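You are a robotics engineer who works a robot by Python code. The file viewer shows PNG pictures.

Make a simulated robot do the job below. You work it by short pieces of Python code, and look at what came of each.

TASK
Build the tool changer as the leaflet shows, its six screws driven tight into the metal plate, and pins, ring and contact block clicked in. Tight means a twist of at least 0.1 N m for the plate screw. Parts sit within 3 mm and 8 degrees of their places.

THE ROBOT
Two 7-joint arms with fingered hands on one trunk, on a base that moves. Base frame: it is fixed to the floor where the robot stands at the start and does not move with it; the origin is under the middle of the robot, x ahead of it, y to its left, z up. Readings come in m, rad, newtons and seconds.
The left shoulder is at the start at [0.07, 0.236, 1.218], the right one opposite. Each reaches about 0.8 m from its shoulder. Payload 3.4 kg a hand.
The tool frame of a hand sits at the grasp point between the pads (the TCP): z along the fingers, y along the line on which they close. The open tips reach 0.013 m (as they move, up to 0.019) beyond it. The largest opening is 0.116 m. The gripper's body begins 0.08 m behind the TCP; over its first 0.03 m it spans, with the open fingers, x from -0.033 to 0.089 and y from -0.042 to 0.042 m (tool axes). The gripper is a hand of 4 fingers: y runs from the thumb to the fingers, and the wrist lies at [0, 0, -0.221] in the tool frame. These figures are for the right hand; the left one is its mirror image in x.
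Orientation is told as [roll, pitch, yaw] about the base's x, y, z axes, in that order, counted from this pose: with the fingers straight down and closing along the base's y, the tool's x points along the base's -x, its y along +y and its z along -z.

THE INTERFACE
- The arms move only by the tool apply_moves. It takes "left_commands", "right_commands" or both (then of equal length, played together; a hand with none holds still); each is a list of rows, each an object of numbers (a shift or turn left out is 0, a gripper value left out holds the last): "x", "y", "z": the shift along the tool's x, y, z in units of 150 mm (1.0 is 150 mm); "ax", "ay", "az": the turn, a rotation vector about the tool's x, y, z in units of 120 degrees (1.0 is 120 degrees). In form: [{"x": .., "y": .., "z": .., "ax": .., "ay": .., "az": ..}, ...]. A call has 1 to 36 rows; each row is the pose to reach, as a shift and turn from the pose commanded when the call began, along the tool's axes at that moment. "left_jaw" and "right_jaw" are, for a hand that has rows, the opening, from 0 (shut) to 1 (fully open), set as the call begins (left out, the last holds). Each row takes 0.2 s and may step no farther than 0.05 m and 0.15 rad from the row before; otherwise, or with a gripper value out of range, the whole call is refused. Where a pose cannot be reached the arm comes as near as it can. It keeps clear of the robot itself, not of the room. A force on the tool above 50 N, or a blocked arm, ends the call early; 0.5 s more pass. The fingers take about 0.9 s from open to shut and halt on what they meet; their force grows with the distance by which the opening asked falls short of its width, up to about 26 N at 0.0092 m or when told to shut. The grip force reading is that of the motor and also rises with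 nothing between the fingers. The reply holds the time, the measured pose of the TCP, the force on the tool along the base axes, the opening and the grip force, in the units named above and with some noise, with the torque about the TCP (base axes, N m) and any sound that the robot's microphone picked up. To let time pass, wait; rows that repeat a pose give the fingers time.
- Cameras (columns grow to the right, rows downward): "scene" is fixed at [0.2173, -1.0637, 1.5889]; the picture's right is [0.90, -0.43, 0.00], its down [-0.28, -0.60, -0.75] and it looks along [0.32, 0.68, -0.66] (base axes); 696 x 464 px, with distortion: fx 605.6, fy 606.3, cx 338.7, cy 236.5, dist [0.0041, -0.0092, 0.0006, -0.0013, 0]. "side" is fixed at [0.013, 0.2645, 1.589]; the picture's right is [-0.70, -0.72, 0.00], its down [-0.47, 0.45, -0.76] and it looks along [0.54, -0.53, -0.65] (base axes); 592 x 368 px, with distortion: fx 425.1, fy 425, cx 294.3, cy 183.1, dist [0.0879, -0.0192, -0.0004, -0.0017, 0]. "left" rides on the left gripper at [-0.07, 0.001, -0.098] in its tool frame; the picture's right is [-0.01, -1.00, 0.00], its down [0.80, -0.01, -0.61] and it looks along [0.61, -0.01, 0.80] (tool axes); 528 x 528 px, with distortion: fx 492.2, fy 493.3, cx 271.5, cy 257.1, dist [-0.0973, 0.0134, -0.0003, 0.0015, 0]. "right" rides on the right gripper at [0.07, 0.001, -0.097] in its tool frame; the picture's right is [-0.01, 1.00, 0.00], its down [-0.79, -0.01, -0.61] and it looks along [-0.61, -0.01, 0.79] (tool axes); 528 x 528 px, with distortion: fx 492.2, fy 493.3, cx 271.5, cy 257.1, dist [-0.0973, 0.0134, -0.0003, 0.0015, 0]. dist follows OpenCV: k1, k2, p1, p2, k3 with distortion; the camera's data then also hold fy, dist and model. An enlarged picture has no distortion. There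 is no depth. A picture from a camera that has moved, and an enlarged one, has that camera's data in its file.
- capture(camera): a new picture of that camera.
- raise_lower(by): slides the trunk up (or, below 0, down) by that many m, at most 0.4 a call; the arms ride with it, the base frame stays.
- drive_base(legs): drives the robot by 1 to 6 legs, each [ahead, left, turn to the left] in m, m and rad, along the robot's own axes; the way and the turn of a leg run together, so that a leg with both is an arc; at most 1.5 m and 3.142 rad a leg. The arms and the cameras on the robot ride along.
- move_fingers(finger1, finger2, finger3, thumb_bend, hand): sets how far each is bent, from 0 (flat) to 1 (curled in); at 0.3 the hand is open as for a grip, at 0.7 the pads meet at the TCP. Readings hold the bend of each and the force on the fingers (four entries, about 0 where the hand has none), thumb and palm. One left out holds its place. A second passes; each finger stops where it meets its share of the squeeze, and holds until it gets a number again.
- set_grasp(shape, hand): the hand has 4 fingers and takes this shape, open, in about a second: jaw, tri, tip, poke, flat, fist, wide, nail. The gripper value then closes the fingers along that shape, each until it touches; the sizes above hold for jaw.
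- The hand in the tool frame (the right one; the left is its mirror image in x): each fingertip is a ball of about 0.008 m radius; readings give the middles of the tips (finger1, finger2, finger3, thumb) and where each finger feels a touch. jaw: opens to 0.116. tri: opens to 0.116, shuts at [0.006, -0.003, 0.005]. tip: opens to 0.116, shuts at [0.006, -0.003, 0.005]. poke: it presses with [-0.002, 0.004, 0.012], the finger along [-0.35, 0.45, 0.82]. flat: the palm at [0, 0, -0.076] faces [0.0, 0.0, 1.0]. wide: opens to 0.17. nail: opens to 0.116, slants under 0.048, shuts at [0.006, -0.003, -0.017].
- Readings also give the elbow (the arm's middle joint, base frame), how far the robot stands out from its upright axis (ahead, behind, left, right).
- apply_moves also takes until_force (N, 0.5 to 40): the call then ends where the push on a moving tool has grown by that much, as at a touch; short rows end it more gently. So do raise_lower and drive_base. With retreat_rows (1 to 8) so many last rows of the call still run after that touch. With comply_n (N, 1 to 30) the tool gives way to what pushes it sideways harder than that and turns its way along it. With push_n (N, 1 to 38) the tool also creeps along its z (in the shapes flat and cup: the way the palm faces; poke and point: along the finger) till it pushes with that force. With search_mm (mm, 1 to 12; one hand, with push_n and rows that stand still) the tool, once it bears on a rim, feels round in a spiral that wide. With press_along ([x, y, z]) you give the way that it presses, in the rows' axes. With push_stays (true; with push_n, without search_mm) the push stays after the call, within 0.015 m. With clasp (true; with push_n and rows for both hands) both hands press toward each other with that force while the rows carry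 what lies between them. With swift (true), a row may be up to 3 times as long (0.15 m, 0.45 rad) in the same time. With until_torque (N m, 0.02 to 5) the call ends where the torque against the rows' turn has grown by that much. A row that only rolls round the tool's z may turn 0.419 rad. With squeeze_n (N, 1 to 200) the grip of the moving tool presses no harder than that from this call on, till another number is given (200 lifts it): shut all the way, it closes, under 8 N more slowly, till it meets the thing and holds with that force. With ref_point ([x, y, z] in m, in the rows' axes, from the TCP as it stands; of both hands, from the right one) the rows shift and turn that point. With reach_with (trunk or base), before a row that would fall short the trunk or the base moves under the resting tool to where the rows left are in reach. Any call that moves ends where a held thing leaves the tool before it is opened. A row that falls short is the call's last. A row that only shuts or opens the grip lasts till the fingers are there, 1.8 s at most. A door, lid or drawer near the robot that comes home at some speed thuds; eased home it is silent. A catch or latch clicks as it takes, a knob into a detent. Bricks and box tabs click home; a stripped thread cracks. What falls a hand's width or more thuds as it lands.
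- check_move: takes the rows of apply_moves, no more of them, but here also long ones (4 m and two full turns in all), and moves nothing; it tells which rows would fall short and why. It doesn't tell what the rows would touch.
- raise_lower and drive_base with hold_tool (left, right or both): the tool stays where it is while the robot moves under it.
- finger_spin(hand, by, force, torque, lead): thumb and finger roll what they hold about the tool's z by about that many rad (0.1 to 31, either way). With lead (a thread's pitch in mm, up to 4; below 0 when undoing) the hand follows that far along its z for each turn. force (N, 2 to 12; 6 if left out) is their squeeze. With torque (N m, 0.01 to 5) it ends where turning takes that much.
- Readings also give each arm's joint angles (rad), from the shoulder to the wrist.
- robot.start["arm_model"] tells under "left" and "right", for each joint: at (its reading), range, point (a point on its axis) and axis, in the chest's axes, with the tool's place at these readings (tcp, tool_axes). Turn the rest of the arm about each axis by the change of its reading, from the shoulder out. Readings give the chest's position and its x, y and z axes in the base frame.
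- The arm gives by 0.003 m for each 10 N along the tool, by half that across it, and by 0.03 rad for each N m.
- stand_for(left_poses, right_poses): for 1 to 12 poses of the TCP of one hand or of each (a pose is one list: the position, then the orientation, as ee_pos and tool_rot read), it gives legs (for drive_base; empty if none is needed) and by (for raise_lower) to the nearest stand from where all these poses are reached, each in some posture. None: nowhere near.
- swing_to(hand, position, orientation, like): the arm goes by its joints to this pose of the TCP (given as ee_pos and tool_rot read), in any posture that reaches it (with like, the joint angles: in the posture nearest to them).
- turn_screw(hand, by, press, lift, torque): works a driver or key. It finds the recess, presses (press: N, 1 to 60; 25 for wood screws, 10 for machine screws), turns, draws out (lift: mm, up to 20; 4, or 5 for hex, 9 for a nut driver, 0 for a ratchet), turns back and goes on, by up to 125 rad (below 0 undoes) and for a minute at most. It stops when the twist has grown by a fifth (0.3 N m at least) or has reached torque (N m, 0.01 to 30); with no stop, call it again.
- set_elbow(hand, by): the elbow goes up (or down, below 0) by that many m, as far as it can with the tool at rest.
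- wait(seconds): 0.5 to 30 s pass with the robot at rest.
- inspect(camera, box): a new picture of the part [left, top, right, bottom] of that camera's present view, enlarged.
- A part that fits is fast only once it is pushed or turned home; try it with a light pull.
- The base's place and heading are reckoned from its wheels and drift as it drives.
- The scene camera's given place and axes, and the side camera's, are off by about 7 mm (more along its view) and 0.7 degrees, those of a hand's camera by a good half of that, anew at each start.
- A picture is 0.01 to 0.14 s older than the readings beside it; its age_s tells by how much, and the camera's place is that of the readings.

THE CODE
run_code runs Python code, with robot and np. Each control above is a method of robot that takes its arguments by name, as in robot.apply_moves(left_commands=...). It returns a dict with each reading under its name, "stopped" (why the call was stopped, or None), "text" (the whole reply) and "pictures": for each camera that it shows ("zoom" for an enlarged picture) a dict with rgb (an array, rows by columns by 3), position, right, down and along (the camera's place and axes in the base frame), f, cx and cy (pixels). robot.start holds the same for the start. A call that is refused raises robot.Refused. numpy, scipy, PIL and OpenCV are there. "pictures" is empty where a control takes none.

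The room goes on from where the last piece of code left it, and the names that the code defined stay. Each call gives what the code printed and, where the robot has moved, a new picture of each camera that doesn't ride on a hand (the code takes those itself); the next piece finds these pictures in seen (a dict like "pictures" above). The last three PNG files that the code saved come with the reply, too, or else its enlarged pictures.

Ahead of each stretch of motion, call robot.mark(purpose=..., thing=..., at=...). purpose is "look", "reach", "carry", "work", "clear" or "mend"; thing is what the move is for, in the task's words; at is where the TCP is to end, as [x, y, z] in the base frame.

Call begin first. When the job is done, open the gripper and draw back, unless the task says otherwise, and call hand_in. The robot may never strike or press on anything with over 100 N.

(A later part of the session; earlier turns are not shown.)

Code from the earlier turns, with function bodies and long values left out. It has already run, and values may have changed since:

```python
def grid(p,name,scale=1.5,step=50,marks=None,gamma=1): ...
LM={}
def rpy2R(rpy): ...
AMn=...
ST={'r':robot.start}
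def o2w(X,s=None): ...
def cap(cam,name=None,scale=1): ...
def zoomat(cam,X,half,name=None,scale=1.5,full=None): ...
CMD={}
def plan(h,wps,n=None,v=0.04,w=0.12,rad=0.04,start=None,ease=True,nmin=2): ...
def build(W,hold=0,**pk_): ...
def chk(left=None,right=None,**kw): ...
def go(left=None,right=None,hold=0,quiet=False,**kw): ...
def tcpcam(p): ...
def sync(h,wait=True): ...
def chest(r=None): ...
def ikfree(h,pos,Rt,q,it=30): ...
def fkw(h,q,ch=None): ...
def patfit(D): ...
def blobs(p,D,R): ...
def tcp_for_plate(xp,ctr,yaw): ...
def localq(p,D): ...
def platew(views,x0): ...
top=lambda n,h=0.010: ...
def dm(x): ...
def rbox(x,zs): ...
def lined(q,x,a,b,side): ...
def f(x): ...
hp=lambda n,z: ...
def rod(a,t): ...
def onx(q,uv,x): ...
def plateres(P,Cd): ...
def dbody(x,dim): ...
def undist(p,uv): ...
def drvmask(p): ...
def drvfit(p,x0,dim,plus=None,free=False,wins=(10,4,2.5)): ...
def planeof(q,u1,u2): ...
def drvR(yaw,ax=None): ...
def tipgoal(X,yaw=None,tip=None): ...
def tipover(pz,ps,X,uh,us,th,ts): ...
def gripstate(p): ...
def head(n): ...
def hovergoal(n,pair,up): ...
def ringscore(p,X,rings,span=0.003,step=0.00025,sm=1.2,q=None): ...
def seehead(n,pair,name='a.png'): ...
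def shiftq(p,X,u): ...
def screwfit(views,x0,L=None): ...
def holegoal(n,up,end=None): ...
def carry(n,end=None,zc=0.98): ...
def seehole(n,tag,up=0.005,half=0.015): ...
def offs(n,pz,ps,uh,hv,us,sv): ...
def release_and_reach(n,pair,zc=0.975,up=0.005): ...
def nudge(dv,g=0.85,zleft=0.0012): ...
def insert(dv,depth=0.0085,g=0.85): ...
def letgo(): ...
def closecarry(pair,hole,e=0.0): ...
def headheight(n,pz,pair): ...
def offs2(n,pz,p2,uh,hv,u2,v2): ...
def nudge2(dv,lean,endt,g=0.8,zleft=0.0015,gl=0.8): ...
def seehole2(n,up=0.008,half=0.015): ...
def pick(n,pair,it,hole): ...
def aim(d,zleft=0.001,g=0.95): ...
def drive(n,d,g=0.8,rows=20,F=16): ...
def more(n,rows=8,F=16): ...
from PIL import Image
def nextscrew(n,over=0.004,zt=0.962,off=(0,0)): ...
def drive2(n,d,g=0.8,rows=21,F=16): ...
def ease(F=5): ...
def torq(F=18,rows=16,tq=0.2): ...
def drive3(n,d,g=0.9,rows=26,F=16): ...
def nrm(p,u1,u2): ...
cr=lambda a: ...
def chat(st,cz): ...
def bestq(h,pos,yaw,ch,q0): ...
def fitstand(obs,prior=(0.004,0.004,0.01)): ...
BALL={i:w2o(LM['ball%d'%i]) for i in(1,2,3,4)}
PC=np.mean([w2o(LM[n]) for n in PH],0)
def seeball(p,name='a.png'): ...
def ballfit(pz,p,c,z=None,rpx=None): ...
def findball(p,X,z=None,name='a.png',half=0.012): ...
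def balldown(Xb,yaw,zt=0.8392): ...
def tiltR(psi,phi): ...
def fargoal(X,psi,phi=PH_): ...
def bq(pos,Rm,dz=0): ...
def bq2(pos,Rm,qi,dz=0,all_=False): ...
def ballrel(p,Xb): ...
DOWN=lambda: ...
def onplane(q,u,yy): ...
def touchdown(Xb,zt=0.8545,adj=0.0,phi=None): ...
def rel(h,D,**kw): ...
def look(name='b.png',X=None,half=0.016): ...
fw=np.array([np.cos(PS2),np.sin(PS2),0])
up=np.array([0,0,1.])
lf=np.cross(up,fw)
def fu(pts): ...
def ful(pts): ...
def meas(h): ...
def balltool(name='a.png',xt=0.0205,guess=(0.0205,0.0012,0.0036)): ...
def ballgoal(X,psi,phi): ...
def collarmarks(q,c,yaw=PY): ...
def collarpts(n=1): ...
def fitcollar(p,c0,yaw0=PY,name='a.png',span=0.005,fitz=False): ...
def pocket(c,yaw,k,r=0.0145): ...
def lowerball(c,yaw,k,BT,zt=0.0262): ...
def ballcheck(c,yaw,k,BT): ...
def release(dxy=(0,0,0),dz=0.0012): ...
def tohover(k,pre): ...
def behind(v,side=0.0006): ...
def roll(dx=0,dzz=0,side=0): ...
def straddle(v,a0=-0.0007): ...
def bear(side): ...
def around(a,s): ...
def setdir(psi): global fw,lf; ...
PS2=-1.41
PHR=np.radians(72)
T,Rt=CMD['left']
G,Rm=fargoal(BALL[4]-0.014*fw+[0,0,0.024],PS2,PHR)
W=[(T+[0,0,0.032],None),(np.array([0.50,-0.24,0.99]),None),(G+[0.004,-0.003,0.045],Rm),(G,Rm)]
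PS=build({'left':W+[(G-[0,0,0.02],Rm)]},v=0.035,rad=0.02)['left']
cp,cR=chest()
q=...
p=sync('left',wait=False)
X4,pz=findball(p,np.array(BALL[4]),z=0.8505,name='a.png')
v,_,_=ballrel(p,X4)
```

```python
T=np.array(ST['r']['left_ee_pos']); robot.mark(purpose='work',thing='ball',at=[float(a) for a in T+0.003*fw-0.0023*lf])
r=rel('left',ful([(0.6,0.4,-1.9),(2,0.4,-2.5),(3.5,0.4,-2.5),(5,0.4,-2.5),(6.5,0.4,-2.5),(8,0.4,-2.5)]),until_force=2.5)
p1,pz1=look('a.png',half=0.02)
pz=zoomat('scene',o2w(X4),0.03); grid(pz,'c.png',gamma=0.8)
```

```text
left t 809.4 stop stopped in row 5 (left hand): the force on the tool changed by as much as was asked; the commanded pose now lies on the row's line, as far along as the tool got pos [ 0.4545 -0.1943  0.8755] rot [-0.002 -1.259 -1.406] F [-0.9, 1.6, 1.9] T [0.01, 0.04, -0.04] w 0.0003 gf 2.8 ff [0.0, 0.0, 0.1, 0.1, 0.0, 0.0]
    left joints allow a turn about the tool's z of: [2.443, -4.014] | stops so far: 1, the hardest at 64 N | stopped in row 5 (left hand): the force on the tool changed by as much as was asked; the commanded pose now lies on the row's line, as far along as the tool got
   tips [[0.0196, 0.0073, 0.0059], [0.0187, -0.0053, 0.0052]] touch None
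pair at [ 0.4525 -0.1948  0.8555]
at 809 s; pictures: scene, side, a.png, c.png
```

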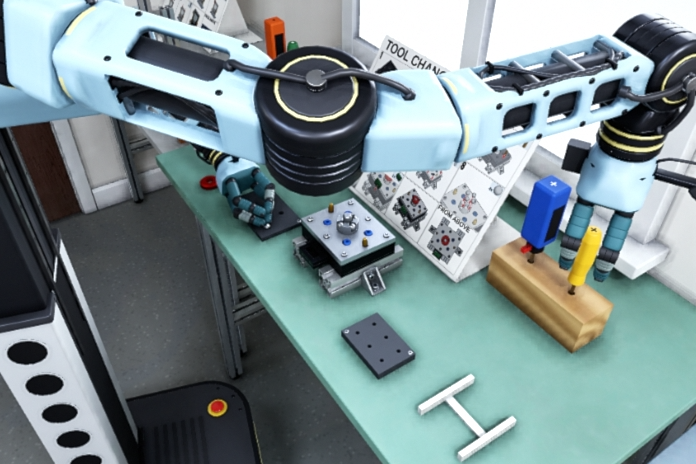

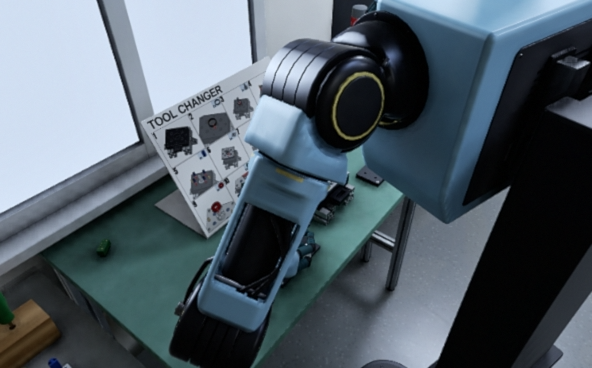

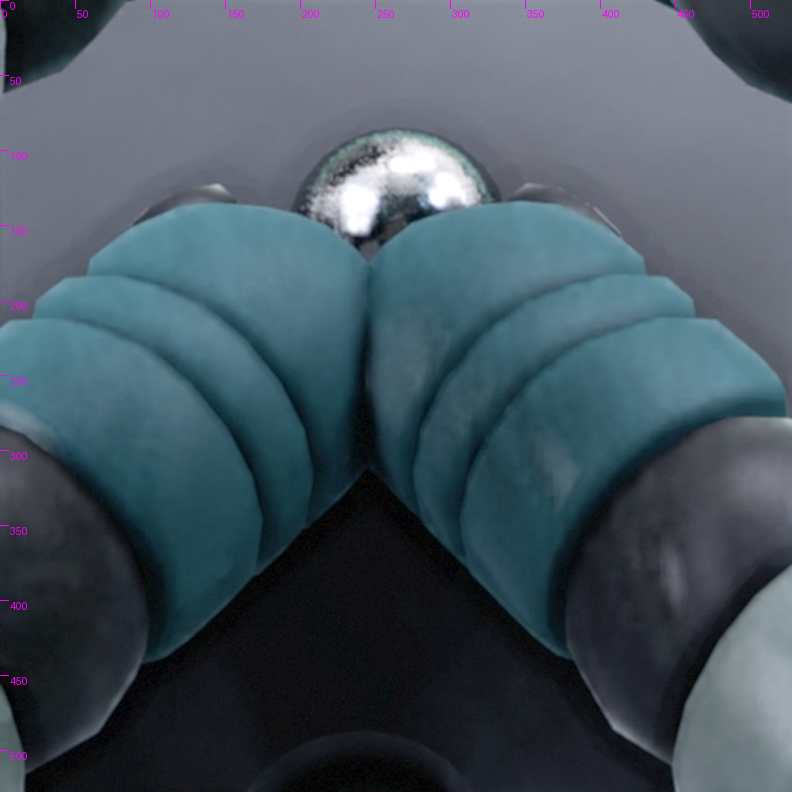

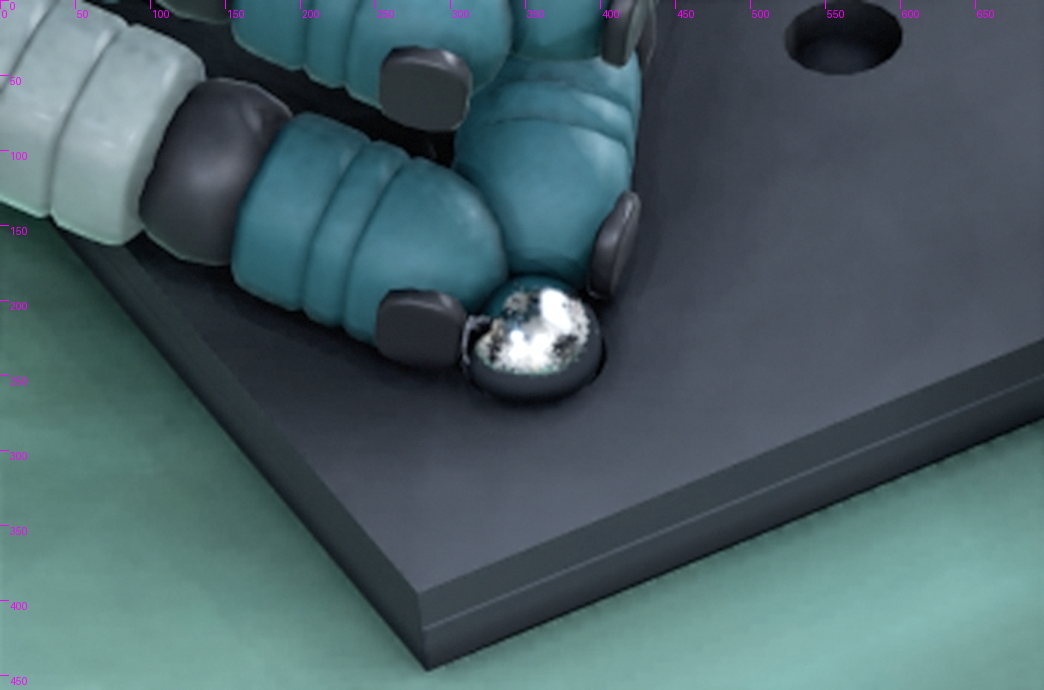

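```python
ARC=[(0.6,0.0)]+[(1.7,0.2),(3.2,2.2),(4.7,4.3),(6.2,5.7),(7.7,6.4),(9.2,6.9),(10.7,7.3),(12.4,7.5),(14.2,7.7),(16.0,7.8),(17.4,7.8),(18.2,7.9),(18.4,8.6),(18.4,9.6),(18.4,11.0)]
r=roll(dx=0.6,dzz=-0.1,side=-1.1)
p1,pz1=look('a.png',half=0.02)
pz=zoomat('scene',o2w(X4+0.01*fw),0.03); grid(pz,'c.png',gamma=0.8)
```

```text
left t 813.0 stop None pos [ 0.4572 -0.2142  0.8866] rot [ 0.    -1.259 -1.408] F [0.0, -0.3, 1.5] T [0.0, 0.06, 0.0] w 0.0003 gf 2.5 ff [0.1, 0.0, 0.1, 0.0, 0.1, 0.0]
    left joints allow a turn about the tool's z of: [2.443, -4.014] | stops so far: 1, the hardest at 64 N
   tips [[0.0196, 0.0073, 0.0059], [0.0187, -0.0053, 0.0052]] touch None
pair at [ 0.4563 -0.214   0.8664]
at 813 s; pictures: scene, side, a.png, c.png
```

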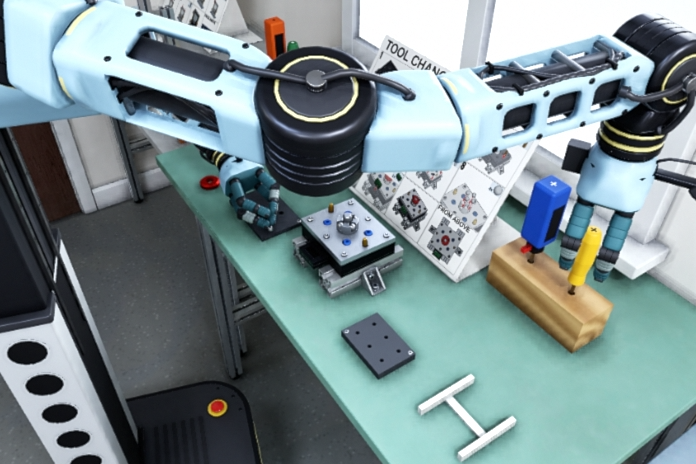

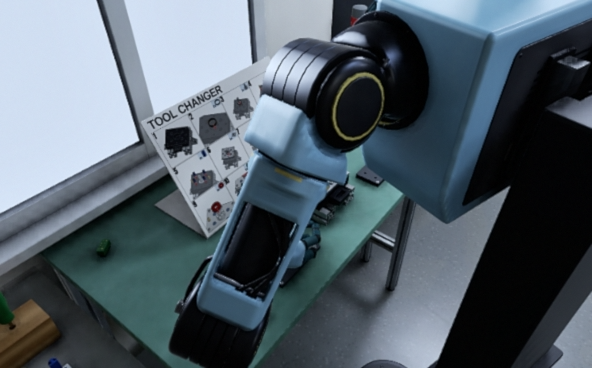

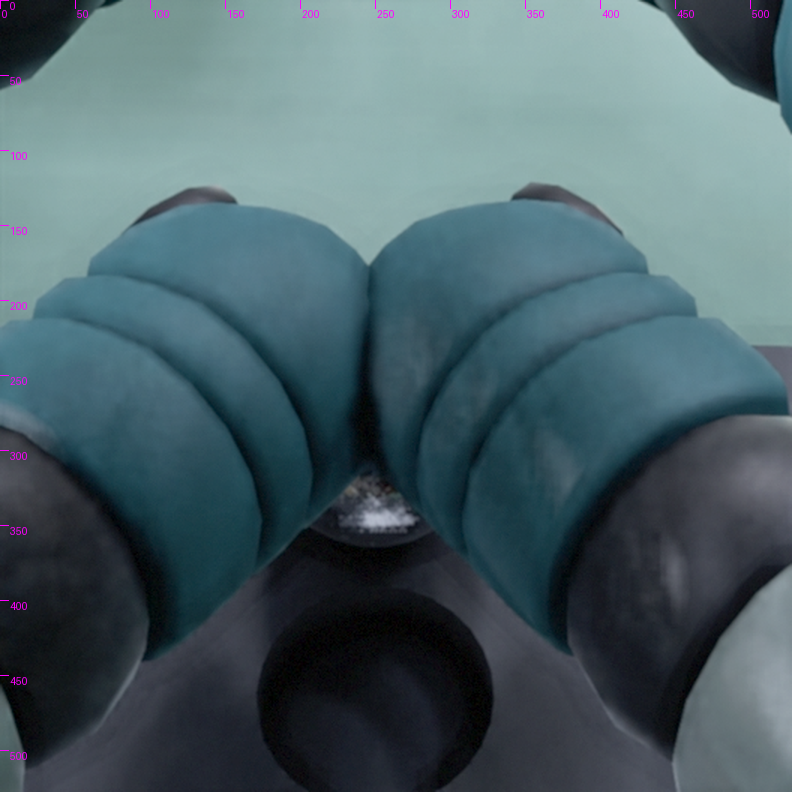

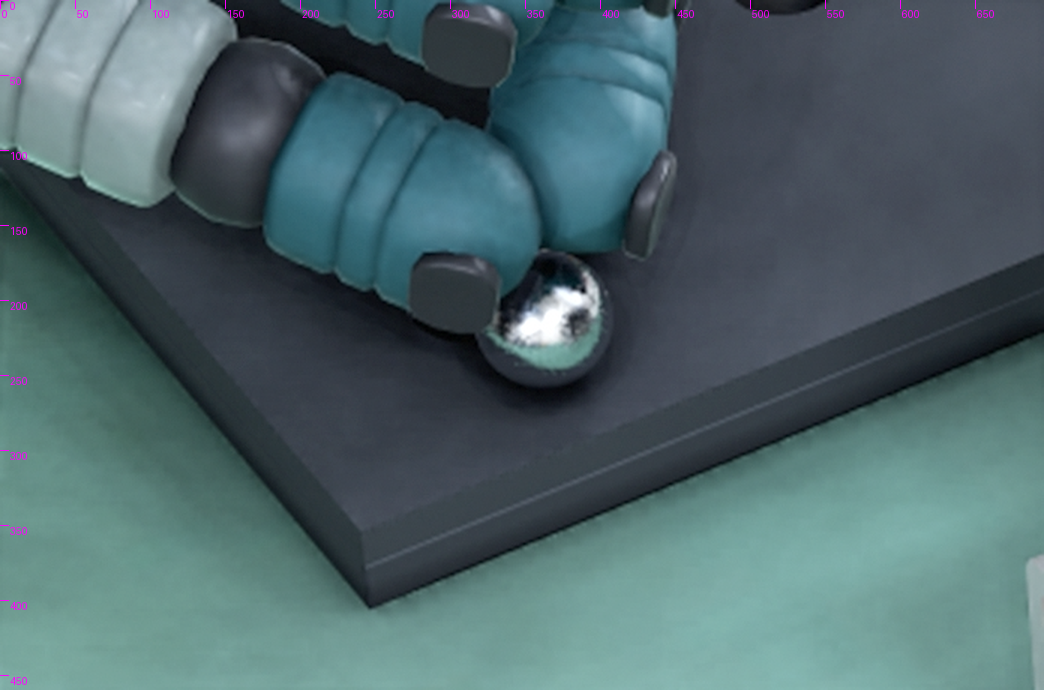

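```python
def around(a,s,w=0.018):
    T=np.array(ST['r']['left_ee_pos']); robot.mark(purpose='reach',thing='ball',at=[float(x) for x in T+(a*fw+s*lf-11.5*up)*1e-3])
    return rel('left',ful([(a*0.3,0.3,s*0.5),(a*0.8,0,s),(a,-2,s),(a,-6,s),(a,-9,s),(a,-11,s),(a,-12.5,s),(a,-14,s)]),left_jaw=w/0.116,until_force=1.5)
r=around(3.2,1.3)
p1,pz1=look('a.png',half=0.02)
pz=zoomat('scene',o2w(X4+0.01*fw),0.03); grid(pz,'c.png',gamma=0.8)
```

```text
left t 815.2 stop stopped in row 8 (left hand): the force on the tool changed by as much as was asked; the commanded pose now lies on the row's line, as far along as the tool got pos [ 0.4588 -0.2167  0.8756] rot [-0.004 -1.26  -1.407] F [-0.5, -0.6, 1.7] T [0.01, 0.01, -0.01] w 0.0175 gf 0.1 ff [0.1, 0.8, 1.6, 0.0, 0.0, 0.1]
    left joints allow a turn about the tool's z of: [2.443, -4.014] | stops so far: 1, the hardest at 64 N | stopped in row 8 (left hand): the force on the tool changed by as much as was asked; the commanded pose now lies on the row's line, as far along as the tool got
   tips [[0.0188, 0.0175, 0.0051], [0.0191, -0.0171, 0.0056]] touch [None, [0.0251, 0.0174, 0.0098], [0.024, -0.0179, 0.0123], None]
pair at [ 0.4563 -0.2182  0.8546]
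at 815 s; pictures: scene, side, a.png, c.png
```

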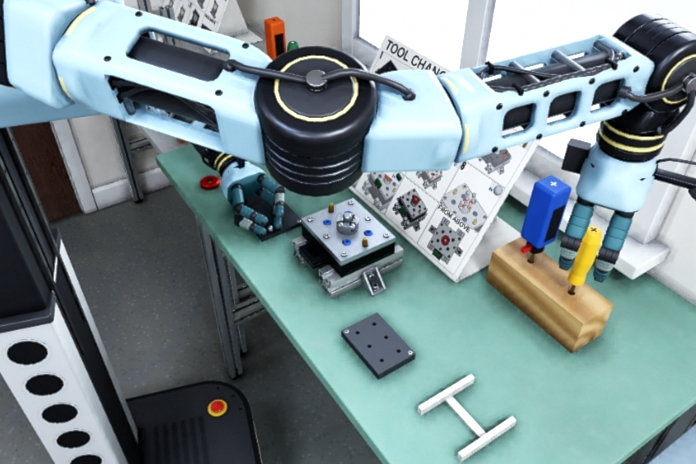

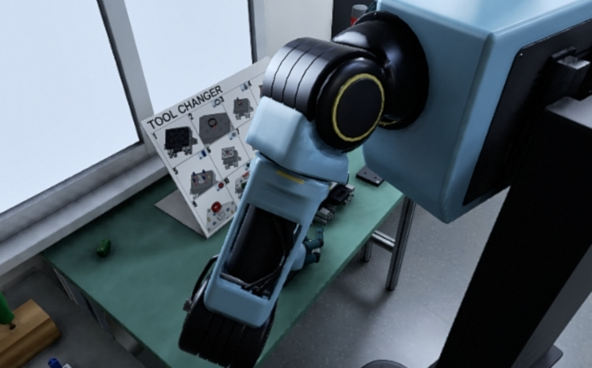

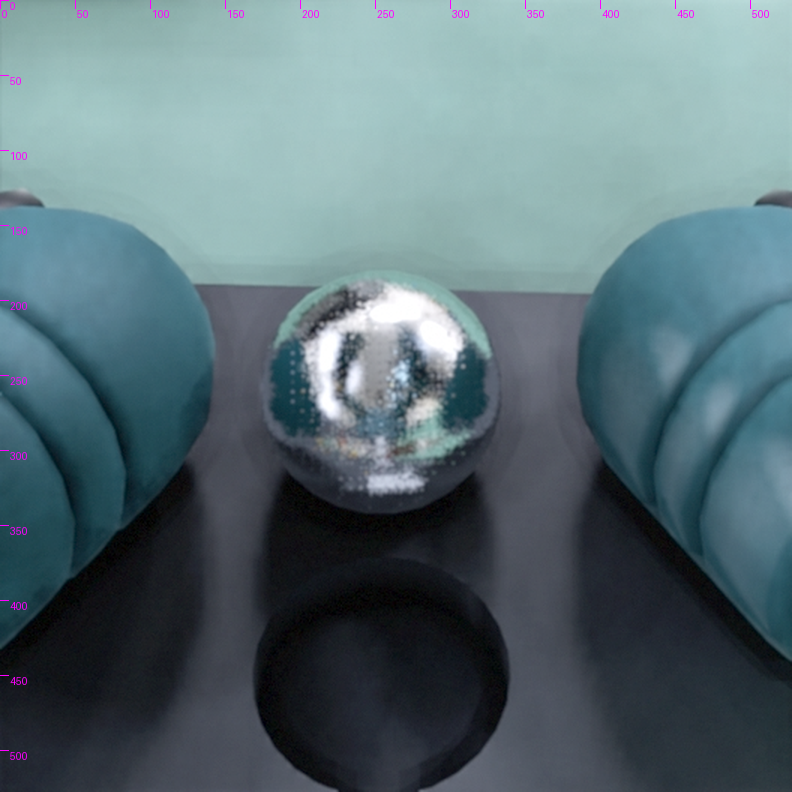

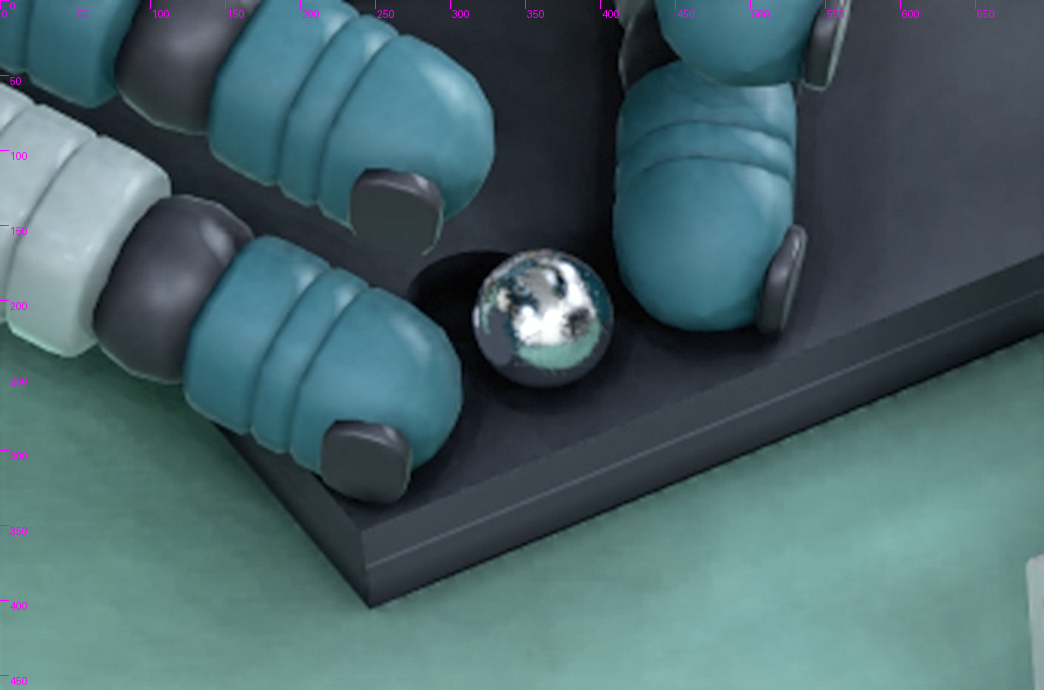

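```python
r=rel('left',ful([(-0.2,0.2,0.6),(-0.2,0.2,0.7),(-0.2,0.2,0.7)]),left_jaw=0,squeeze_n=2.5)
p1,pz1=look('a.png',half=0.014)
r=rel('left',ful([(0,-1.5,0),(0,-2.6,0)]))
p1,pz1=look('b.png',half=0.014)
```

```text
left t 816.4 stop None pos [ 0.4581 -0.2176  0.8763] rot [-0.003 -1.259 -1.41 ] F [0.0, 0.2, 0.9] T [0.01, 0.01, 0.0] w 0.0002 gf 2.0 ff [0.0, 3.3, 3.4, 0.0, 0.0, 0.0]
    left joints allow a turn about the tool's z of: [2.443, -4.014] | stops so far: 1, the hardest at 64 N
   tips [[0.0192, 0.0138, 0.0038], [0.0183, -0.0105, 0.0061]] touch [None, [0.0203, 0.0074, 0.0042], [0.0202, -0.0047, 0.0058], None]
pair at [ 0.4565 -0.2172  0.8563]
left t 817.3 stop None pos [ 0.4582 -0.218   0.8753] rot [-0.002 -1.261 -1.408] F [-0.9, 1.2, 6.7] T [-0.02, 0.06, -0.05] w 0.0006 gf 2.6 ff [0.1, 4.7, 8.1, 0.1, 0.0, 0.0]
    left joints allow a turn about the tool's z of: [2.443, -4.014] | stops so far: 1, the hardest at 64 N
   tips [[0.0192, 0.0138, 0.0038], [0.0183, -0.0105, 0.0061]] touch [None, [0.0199, 0.009, 0.0066], [0.0205, -0.0087, 0.0102], None]
pair at [ 0.4564 -0.2178  0.8559]
at 817 s; pictures: scene, side, a.png, b.png
```

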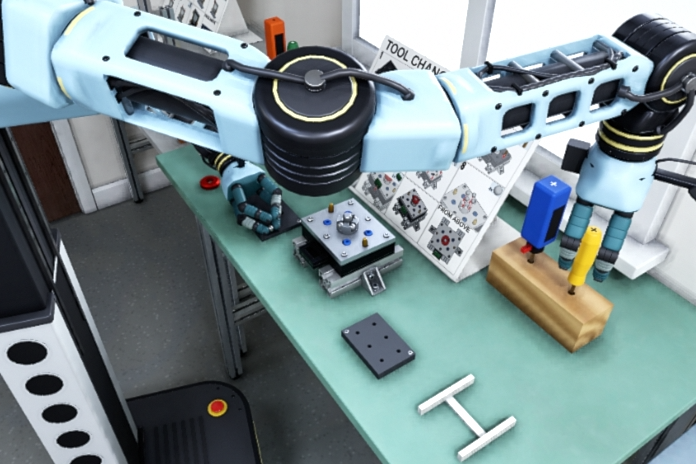

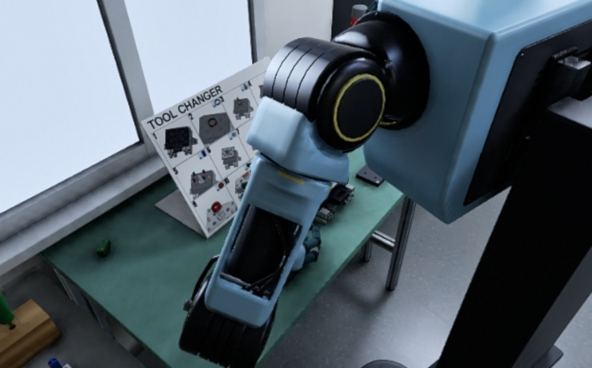

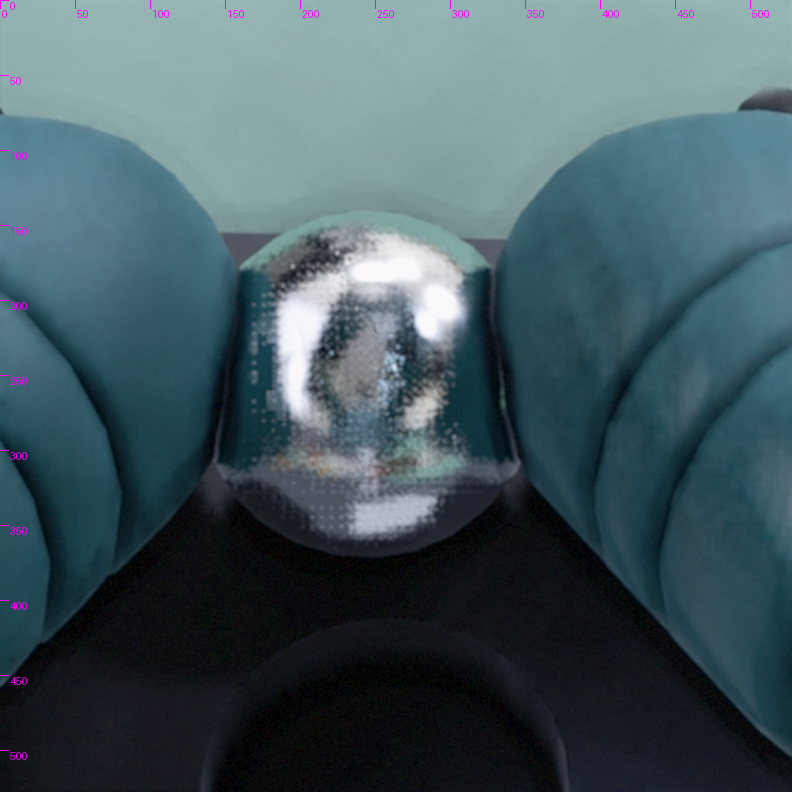

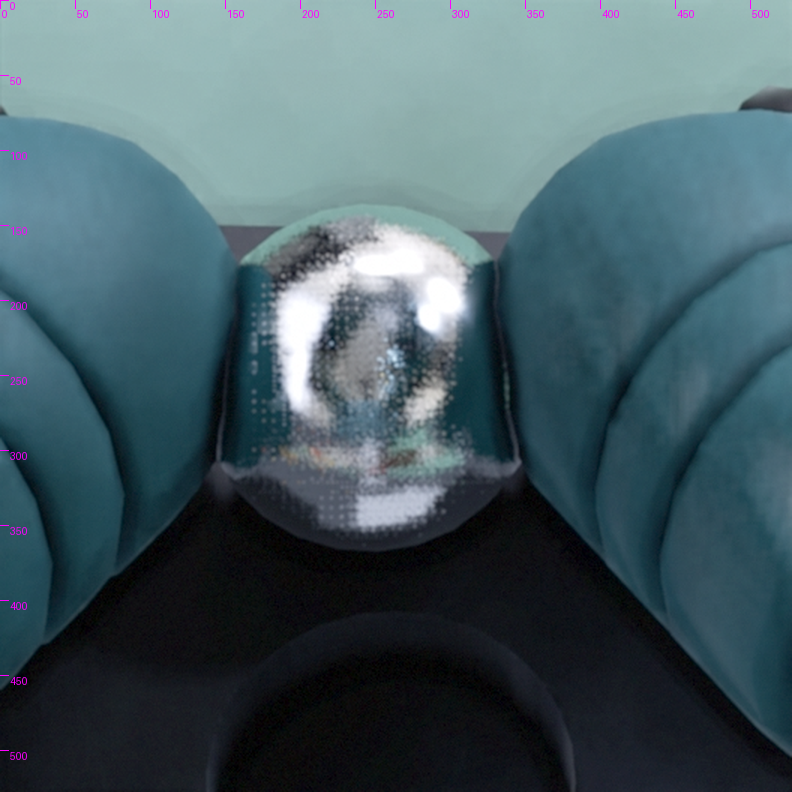

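```python
T,Rt=tcpcam(p1)
robot.mark(purpose='carry',thing='ball',at=[float(T[0])+0.02,float(T[1])-0.008,0.979])
zs=np.array([2,5,10,19,32,48,65,80,92,100,104.5])*1e-3
r=rel('left',[up*z+np.array([0.02,-0.008,0])*(z/zs[-1])**2 for z in zs])
p1,pz1=look('a.png',half=0.014)
```

```text
left t 820.0 stop None pos [ 0.4793 -0.2241  0.9778] rot [ 0.001 -1.259 -1.411] F [0.7, 0.2, 0.9] T [0.03, 0.0, -0.02] w 0.0009 gf 2.4 ff [0.0, 3.1, 3.1, 0.0, 0.0, 0.1]
    left joints allow a turn about the tool's z of: [2.793, -3.665] | stops so far: 1, the hardest at 64 N
   tips [[0.0192, 0.0138, 0.0038], [0.0186, -0.0114, 0.0046]] touch [None, [0.02, 0.0066, 0.0056], [0.0199, -0.0051, 0.005], None]
pair at [ 0.478  -0.2238  0.9579]
at 820 s; pictures: scene, side, a.png
```

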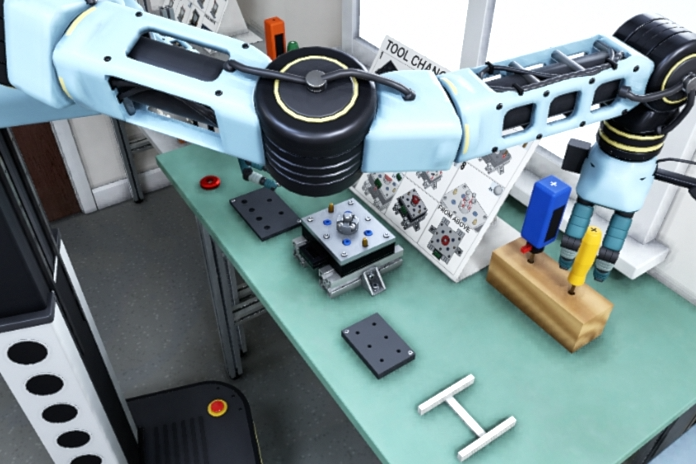

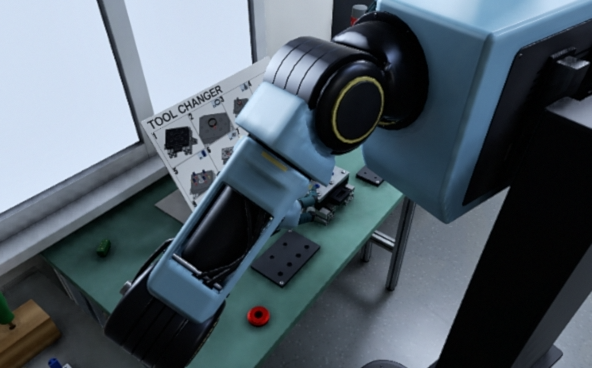

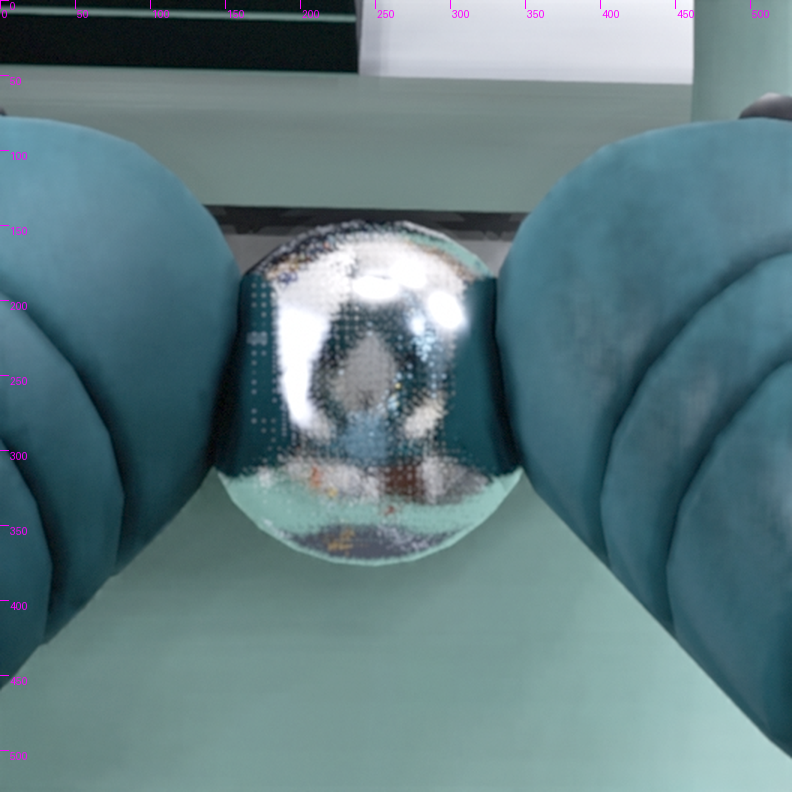

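```python
BT,p=balltool('c.png',xt=0.0205,guess=(0.0205,0.001,0.004)); CMD['left']=tcpcam(p); T,Rt=CMD['left']
cR_=np.array([0.557,-0.342,0.917]); PY=0.12
G=pocket(cR_,PY,'L',0.0155)+[0,0,0.041]-Rt@BT; print(G,T)
robot.mark(purpose='carry',thing='ball',at=[float(v) for v in G])
s=np.array([0.025,0.09,0.2,0.34,0.5,0.66,0.8,0.91,0.975,1.0])
r=rel('left',[(G-T)*x+up*0.006*np.sin(np.pi*x) for x in s])
p=sync('left',wait=False); T,Rt=CMD['left']; print('ball',T+Rt@BT)
c2,y2=fitcollar(p,cR_,name='a.png',fitz=False); b2,_=balltool('b.png',xt=0.0205,guess=BT)
pz2=zoomat('scene',o2w(PC+[0,0,0.025]),0.035); grid(pz2,'c.png',gamma=0.9)
```

```text
ball [ 0.4786 -0.2223  0.9565] in tool [20.4  0.9  4.4]
ball in tool [20.5   0.85  4.52]
[ 0.5546 -0.3287  0.9789] [ 0.4781 -0.2245  0.9773]
left t 822.5 stop None pos [ 0.5556 -0.3293  0.978 ] rot [-0.001 -1.259 -1.41 ] F [0.7, -0.3, 0.7] T [0.02, 0.03, 0.03] w 0.0009 gf 2.3 ff [0.0, 3.1, 3.2, 0.0, 0.1, 0.0]
    left joints allow a turn about the tool's z of: [2.967, -3.491] | stops so far: 1, the hardest at 64 N
   tips [[0.0192, 0.0138, 0.0038], [0.0186, -0.0114, 0.0046]] touch [None, [0.0201, 0.0068, 0.0049], [0.0203, -0.0048, 0.0054], None]
left TCPcam [ 0.5533 -0.3284  0.9778] [-0.0006 -1.2589 -1.4104] reading [ 0.5556 -0.3293  0.978 ] F [0.7, -0.3, 0.7]
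ball [ 0.5538 -0.3263  0.9569]
collar [ 0.5569 -0.3427  0.917 ] shift mm [-0.06 -0.71  0.  ] yaw 0.111 score 9.33
ball [ 0.5539 -0.3262  0.9569] in tool [20.5  1.   4.4]
ball in tool [20.5   0.95  4.36]
at 822 s; pictures: scene, side, a.png, b.png, c.png
```

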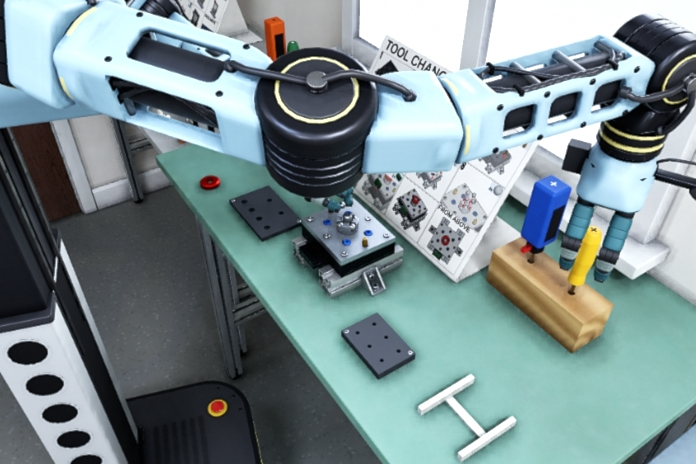

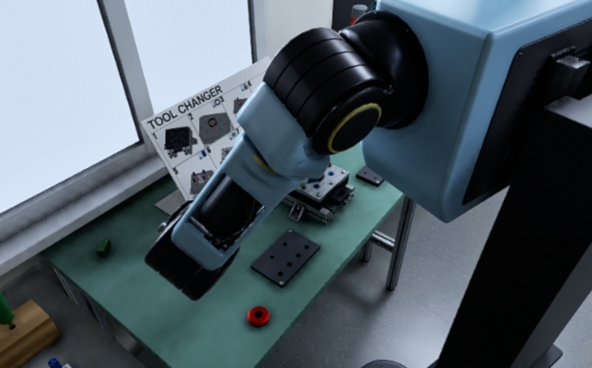

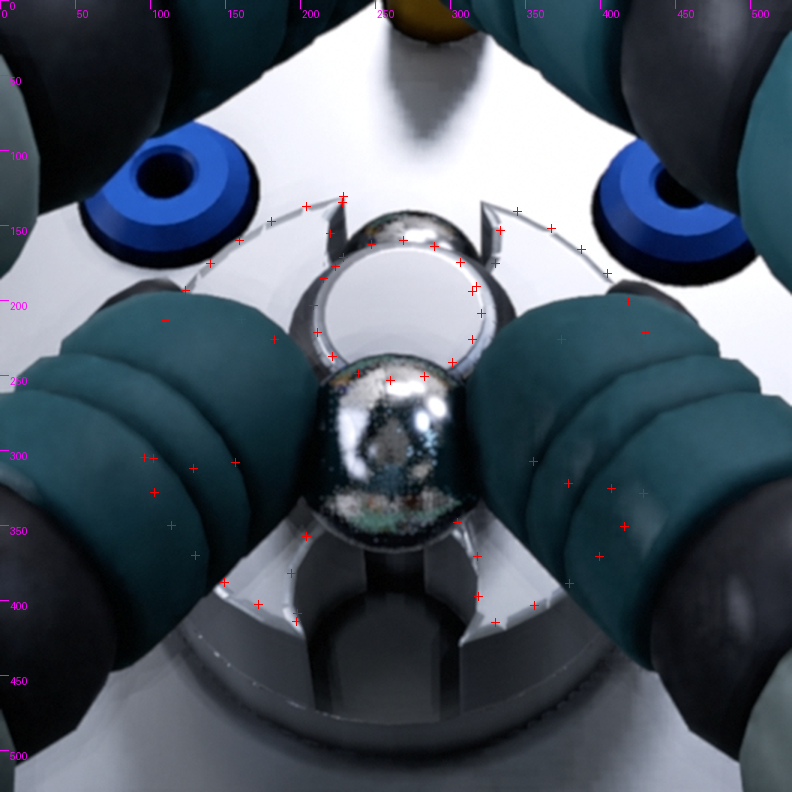

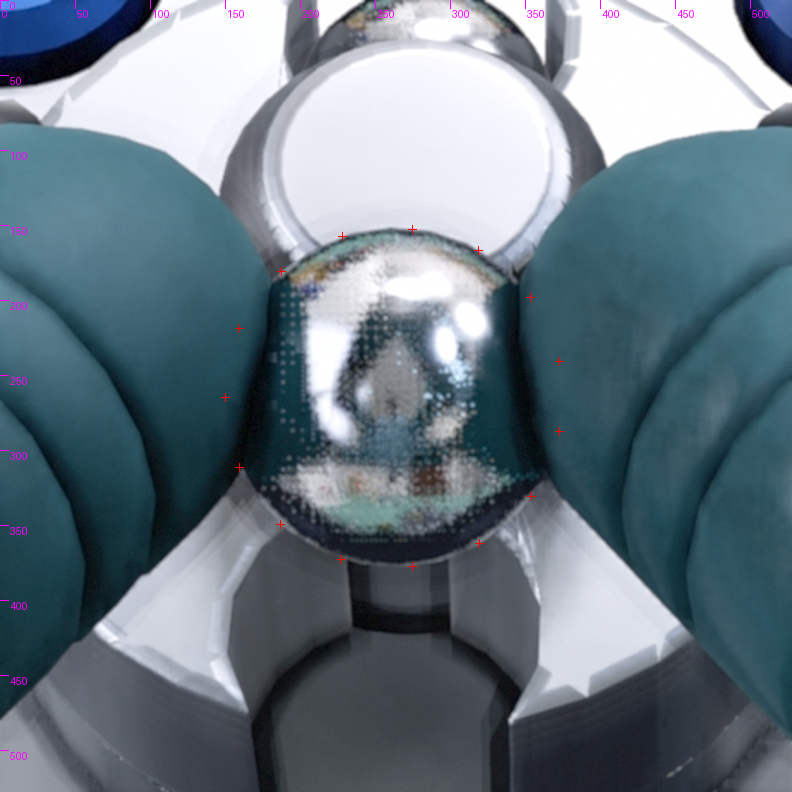

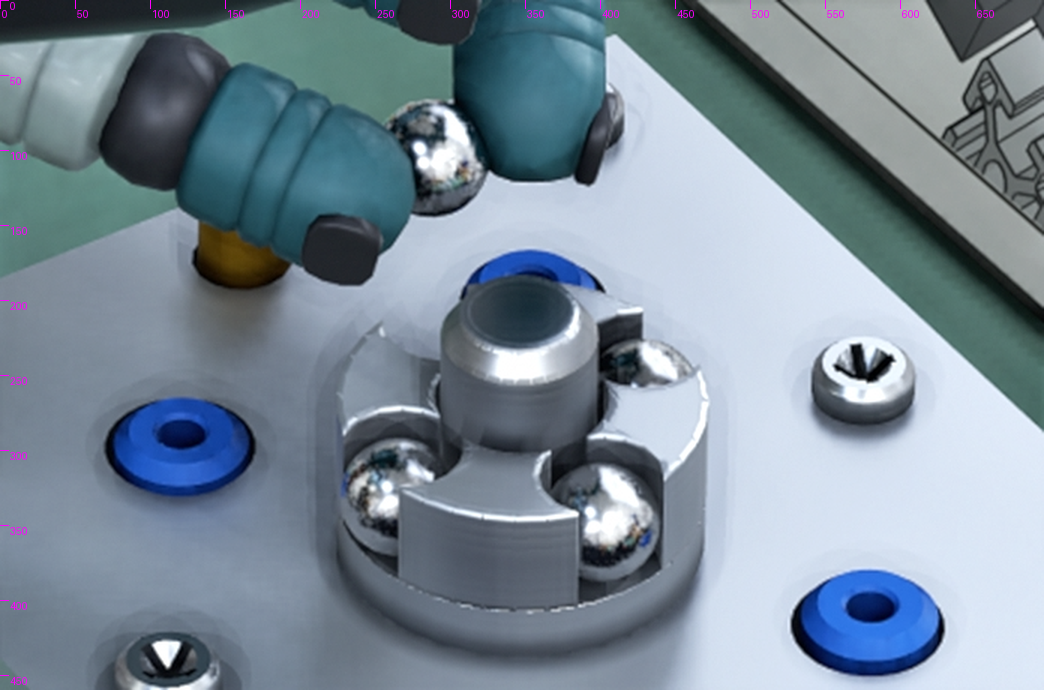

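```python
BT=b2
lowerball(c2+[0,0.0004,0],0.118,'L',BT,zt=0.0262); c3,v=ballcheck(c2,0.118,'L',BT)
pz2=zoomat('scene',o2w(PC+[0,0,0.02]),0.03); grid(pz2,'b.png',gamma=0.9)
```

```text
move [  1.3  -1.5 -13.8]
left t 824.1 stop None pos [ 0.5574 -0.3309  0.965 ] rot [-0.002 -1.259 -1.409] F [-0.5, 0.2, -0.2] T [0.01, -0.01, 0.01] w 0.0 gf 2.7 ff [0.0, 0.1, 0.0, 0.1, 0.1, 0.0]
    left joints allow a turn about the tool's z of: [2.967, -3.665] | stops so far: 1, the hardest at 64 N
None
collar [ 0.5573 -0.3431  0.917 ] shift mm [ 0.36 -0.38  0.  ] yaw 0.109 score 10.19
ball from pocket: outward -0.79 sideways(ccw) -1.20 height 25.7
at 824 s; pictures: scene, side, a.png, b.png
```

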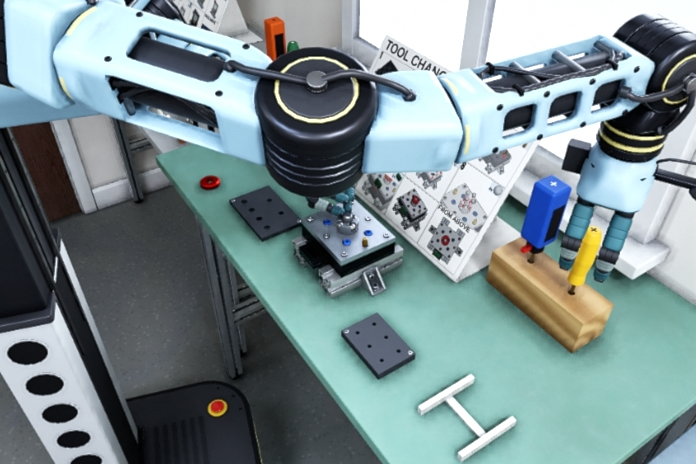

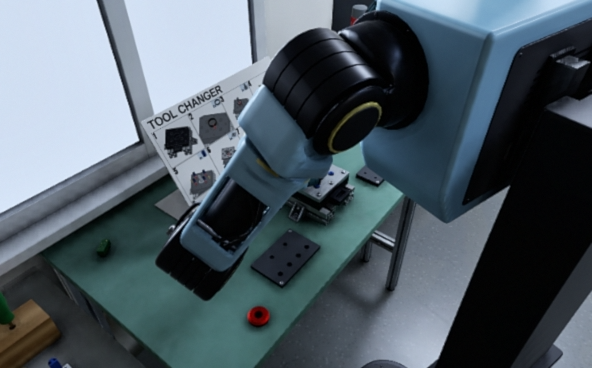

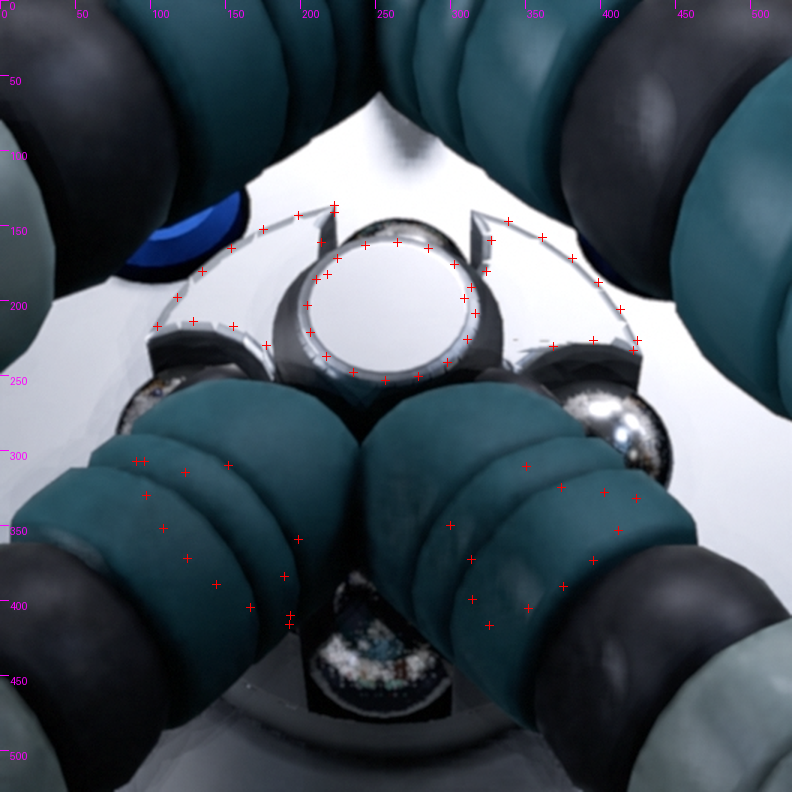

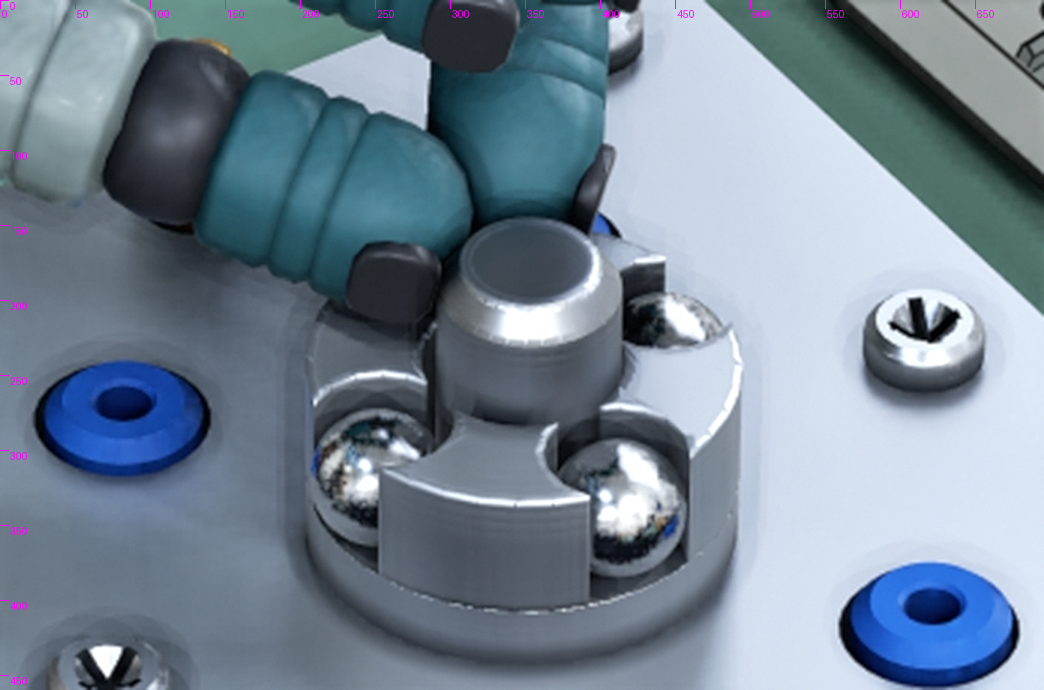

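```python
print({k:np.round(v,4) for k,v in LM.items() if k in('ring','g1','g2','g3','g4','k1','k2','k3','k4')})
q0=np.array(ST['r']['left_joint angles']); print(q0); cp,cR=chest()
def track(q,poses,dz=0,pr=True):
    cp,cR=chest(); cp=cp+[0,0,dz]; rg=AMn['left']['rg']; worst=9
    for P_,R_ in poses:
        q,e=ikfree('left',cR.T@(P_-cp),cR.T@R_,q,100); mg=np.minimum(q-rg[:,0],rg[:,1]-q); worst=min(worst,mg.min())
    if pr: print('   ',np.round(poses[-1][0],3),np.round(q,2),'margin %.2f j%d worst %.2f'%(mg.min(),mg.argmin()+1,worst),round(e,4))
    return q
T,Rt=meas('left')
ch=chest()
for yaw in(-1.41,-0.9,-0.4,0.14):
    print('yaw',yaw); Rm=rpy2R([0,0,yaw])
    q=track(q0,plan('left',[(np.array([0.48,-0.15,1.0]),Rm)],start=(T,Rt),w=0.08))
    for nm,X in(('ring',[0.40,-0.009,0.856]),('collar',[0.557,-0.342,0.95]),('socket',[0.487,-0.352,0.915])):
        X=np.array(X)+Rm@[0.018,0,0]; qq=track(q,plan('left',[(X,Rm)],start=(np.array([0.48,-0.15,1.0]),Rm)),pr=False); print('  ',nm,np.round(qq,2),bq2(X,Rm,qq))
```

```text
{'ring': array([ 0.4048, -0.013 ,  0.8504]), 'g1': array([0.7701, 0.1344, 0.8646]), 'g2': array([0.7649, 0.1296, 0.8648]), 'g3': array([0.7867, 0.1172, 0.8648]), 'g4': array([0.7817, 0.1123, 0.8647]), 'k1': array([ 0.4847, -0.3409,  0.8975]), 'k2': array([ 0.4977, -0.3391,  0.8973]), 'k3': array([ 0.5017, -0.3696,  0.8971]), 'k4': array([ 0.4887, -0.3721,  0.8979])}
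[ 0.29   0.55  -1.026  1.499  2.15  -0.403 -0.155]
yaw -1.41
    [ 0.48 -0.15  1.  ] [ 2.23 -0.33 -2.9   2.18  3.13 -0.    0.74] margin -0.33 j3 worst -0.33 0.0
   ring [ 1.52 -0.04 -3.29  2.07  2.88  0.56  0.6 ] (array([ 1.53,  0.45, -3.04,  2.07,  3.31,  0.54, -0.27]), array([0.51, 0.07, 1.35]), np.float64(-0.47), 3)
   collar [ 1.87 -0.66 -2.99  1.33  3.22 -0.48  0.92] (array([ 1.01,  0.13, -1.58,  1.33,  1.05, -1.38,  1.58]), array([ 0.48, -0.04,  1.24]), np.float64(0.53), 2)
   socket [ 1.85 -0.82 -2.99  1.42  3.3  -0.34  1.  ] (array([ 0.85,  0.1 , -1.58,  1.42,  0.86, -1.4 ,  1.71]), array([ 0.46, -0.04,  1.21]), np.float64(0.5), 2)
yaw -0.9
    [ 0.48 -0.15  1.  ] [ 2.23 -0.33 -2.9   2.18  3.72 -0.    0.66] margin -0.86 j5 worst -0.86 0.0
   ring [ 1.53  0.29 -3.11  2.09  3.18  0.56  0.51] (array([ 1.51,  0.47, -3.02,  2.09,  3.33,  0.58,  0.2 ]), array([0.51, 0.07, 1.35]), np.float64(-0.47), 5)
   collar [ 1.9  -0.88 -3.22  1.34  3.8  -0.54  1.08] (array([ 1.  ,  0.12, -1.57,  1.34,  1.03, -1.39,  2.11]), array([ 0.48, -0.04,  1.24]), np.float64(0.52), 2)
   socket [ 1.88 -1.02 -3.16  1.43  3.9  -0.41  1.12] (array([ 0.84,  0.09, -1.59,  1.43,  0.85, -1.4 ,  2.24]), array([ 0.45, -0.04,  1.21]), np.float64(0.49), 2)
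yaw -0.4
    [ 0.48 -0.15  1.  ] [ 2.14 -0.04 -2.79  2.18  4.64  0.28  0.06] margin -1.78 j5 worst -1.78 0.0
   ring [ 1.48  0.55 -2.94  2.1   3.41  0.62  0.54] (array([-0.72, -0.09,  0.13,  2.1 ,  3.15,  1.37, -1.97]), array([ 0.09, -0.  ,  1.17]), np.float64(-0.29), 5)
   collar [ 1.66 -0.24 -2.48  1.33  5.14  0.72 -0.48] (array([ 0.22, -0.4 , -0.47,  1.33,  2.89,  1.72, -1.28]), array([ 0.31, -0.14,  1.15]), np.float64(-0.03), 5)
   socket [ 1.62 -0.37 -2.53  1.41  5.01  0.62 -0.2 ] (array([ 0.  , -0.39, -0.59,  1.41,  2.82,  1.64, -1.2 ]), array([ 0.26, -0.13,  1.14]), np.float64(0.01), 2)
yaw 0.14
    [ 0.48 -0.15  1.  ] [ 1.58  0.69 -2.2   2.18  4.33  1.07  0.32] margin -1.47 j5 worst -1.47 0.0
   ring [ 1.22  0.95 -2.52  2.1   3.6   0.8   0.49] (array([-0.64, -0.48,  0.31,  2.1 ,  2.96,  1.33, -1.77]), array([ 0.11, -0.1 ,  1.18]), np.float64(-0.1), 5)
   collar [ 1.33 -0.01 -2.    1.3   4.57  1.1   0.12] (array([ 0.23, -0.43, -0.47,  1.3 ,  2.88,  1.7 , -0.73]), array([ 0.31, -0.14,  1.16]), np.float64(-0.02), 2)
   socket [ 1.23 -0.07 -2.05  1.37  4.43  1.08  0.33] (array([ 0.04, -0.38, -0.63,  1.37,  2.86,  1.64, -0.62]), array([ 0.27, -0.13,  1.14]), np.float64(0.01), 5)
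at 824 s; pictures: none, as the robot has not moved
```

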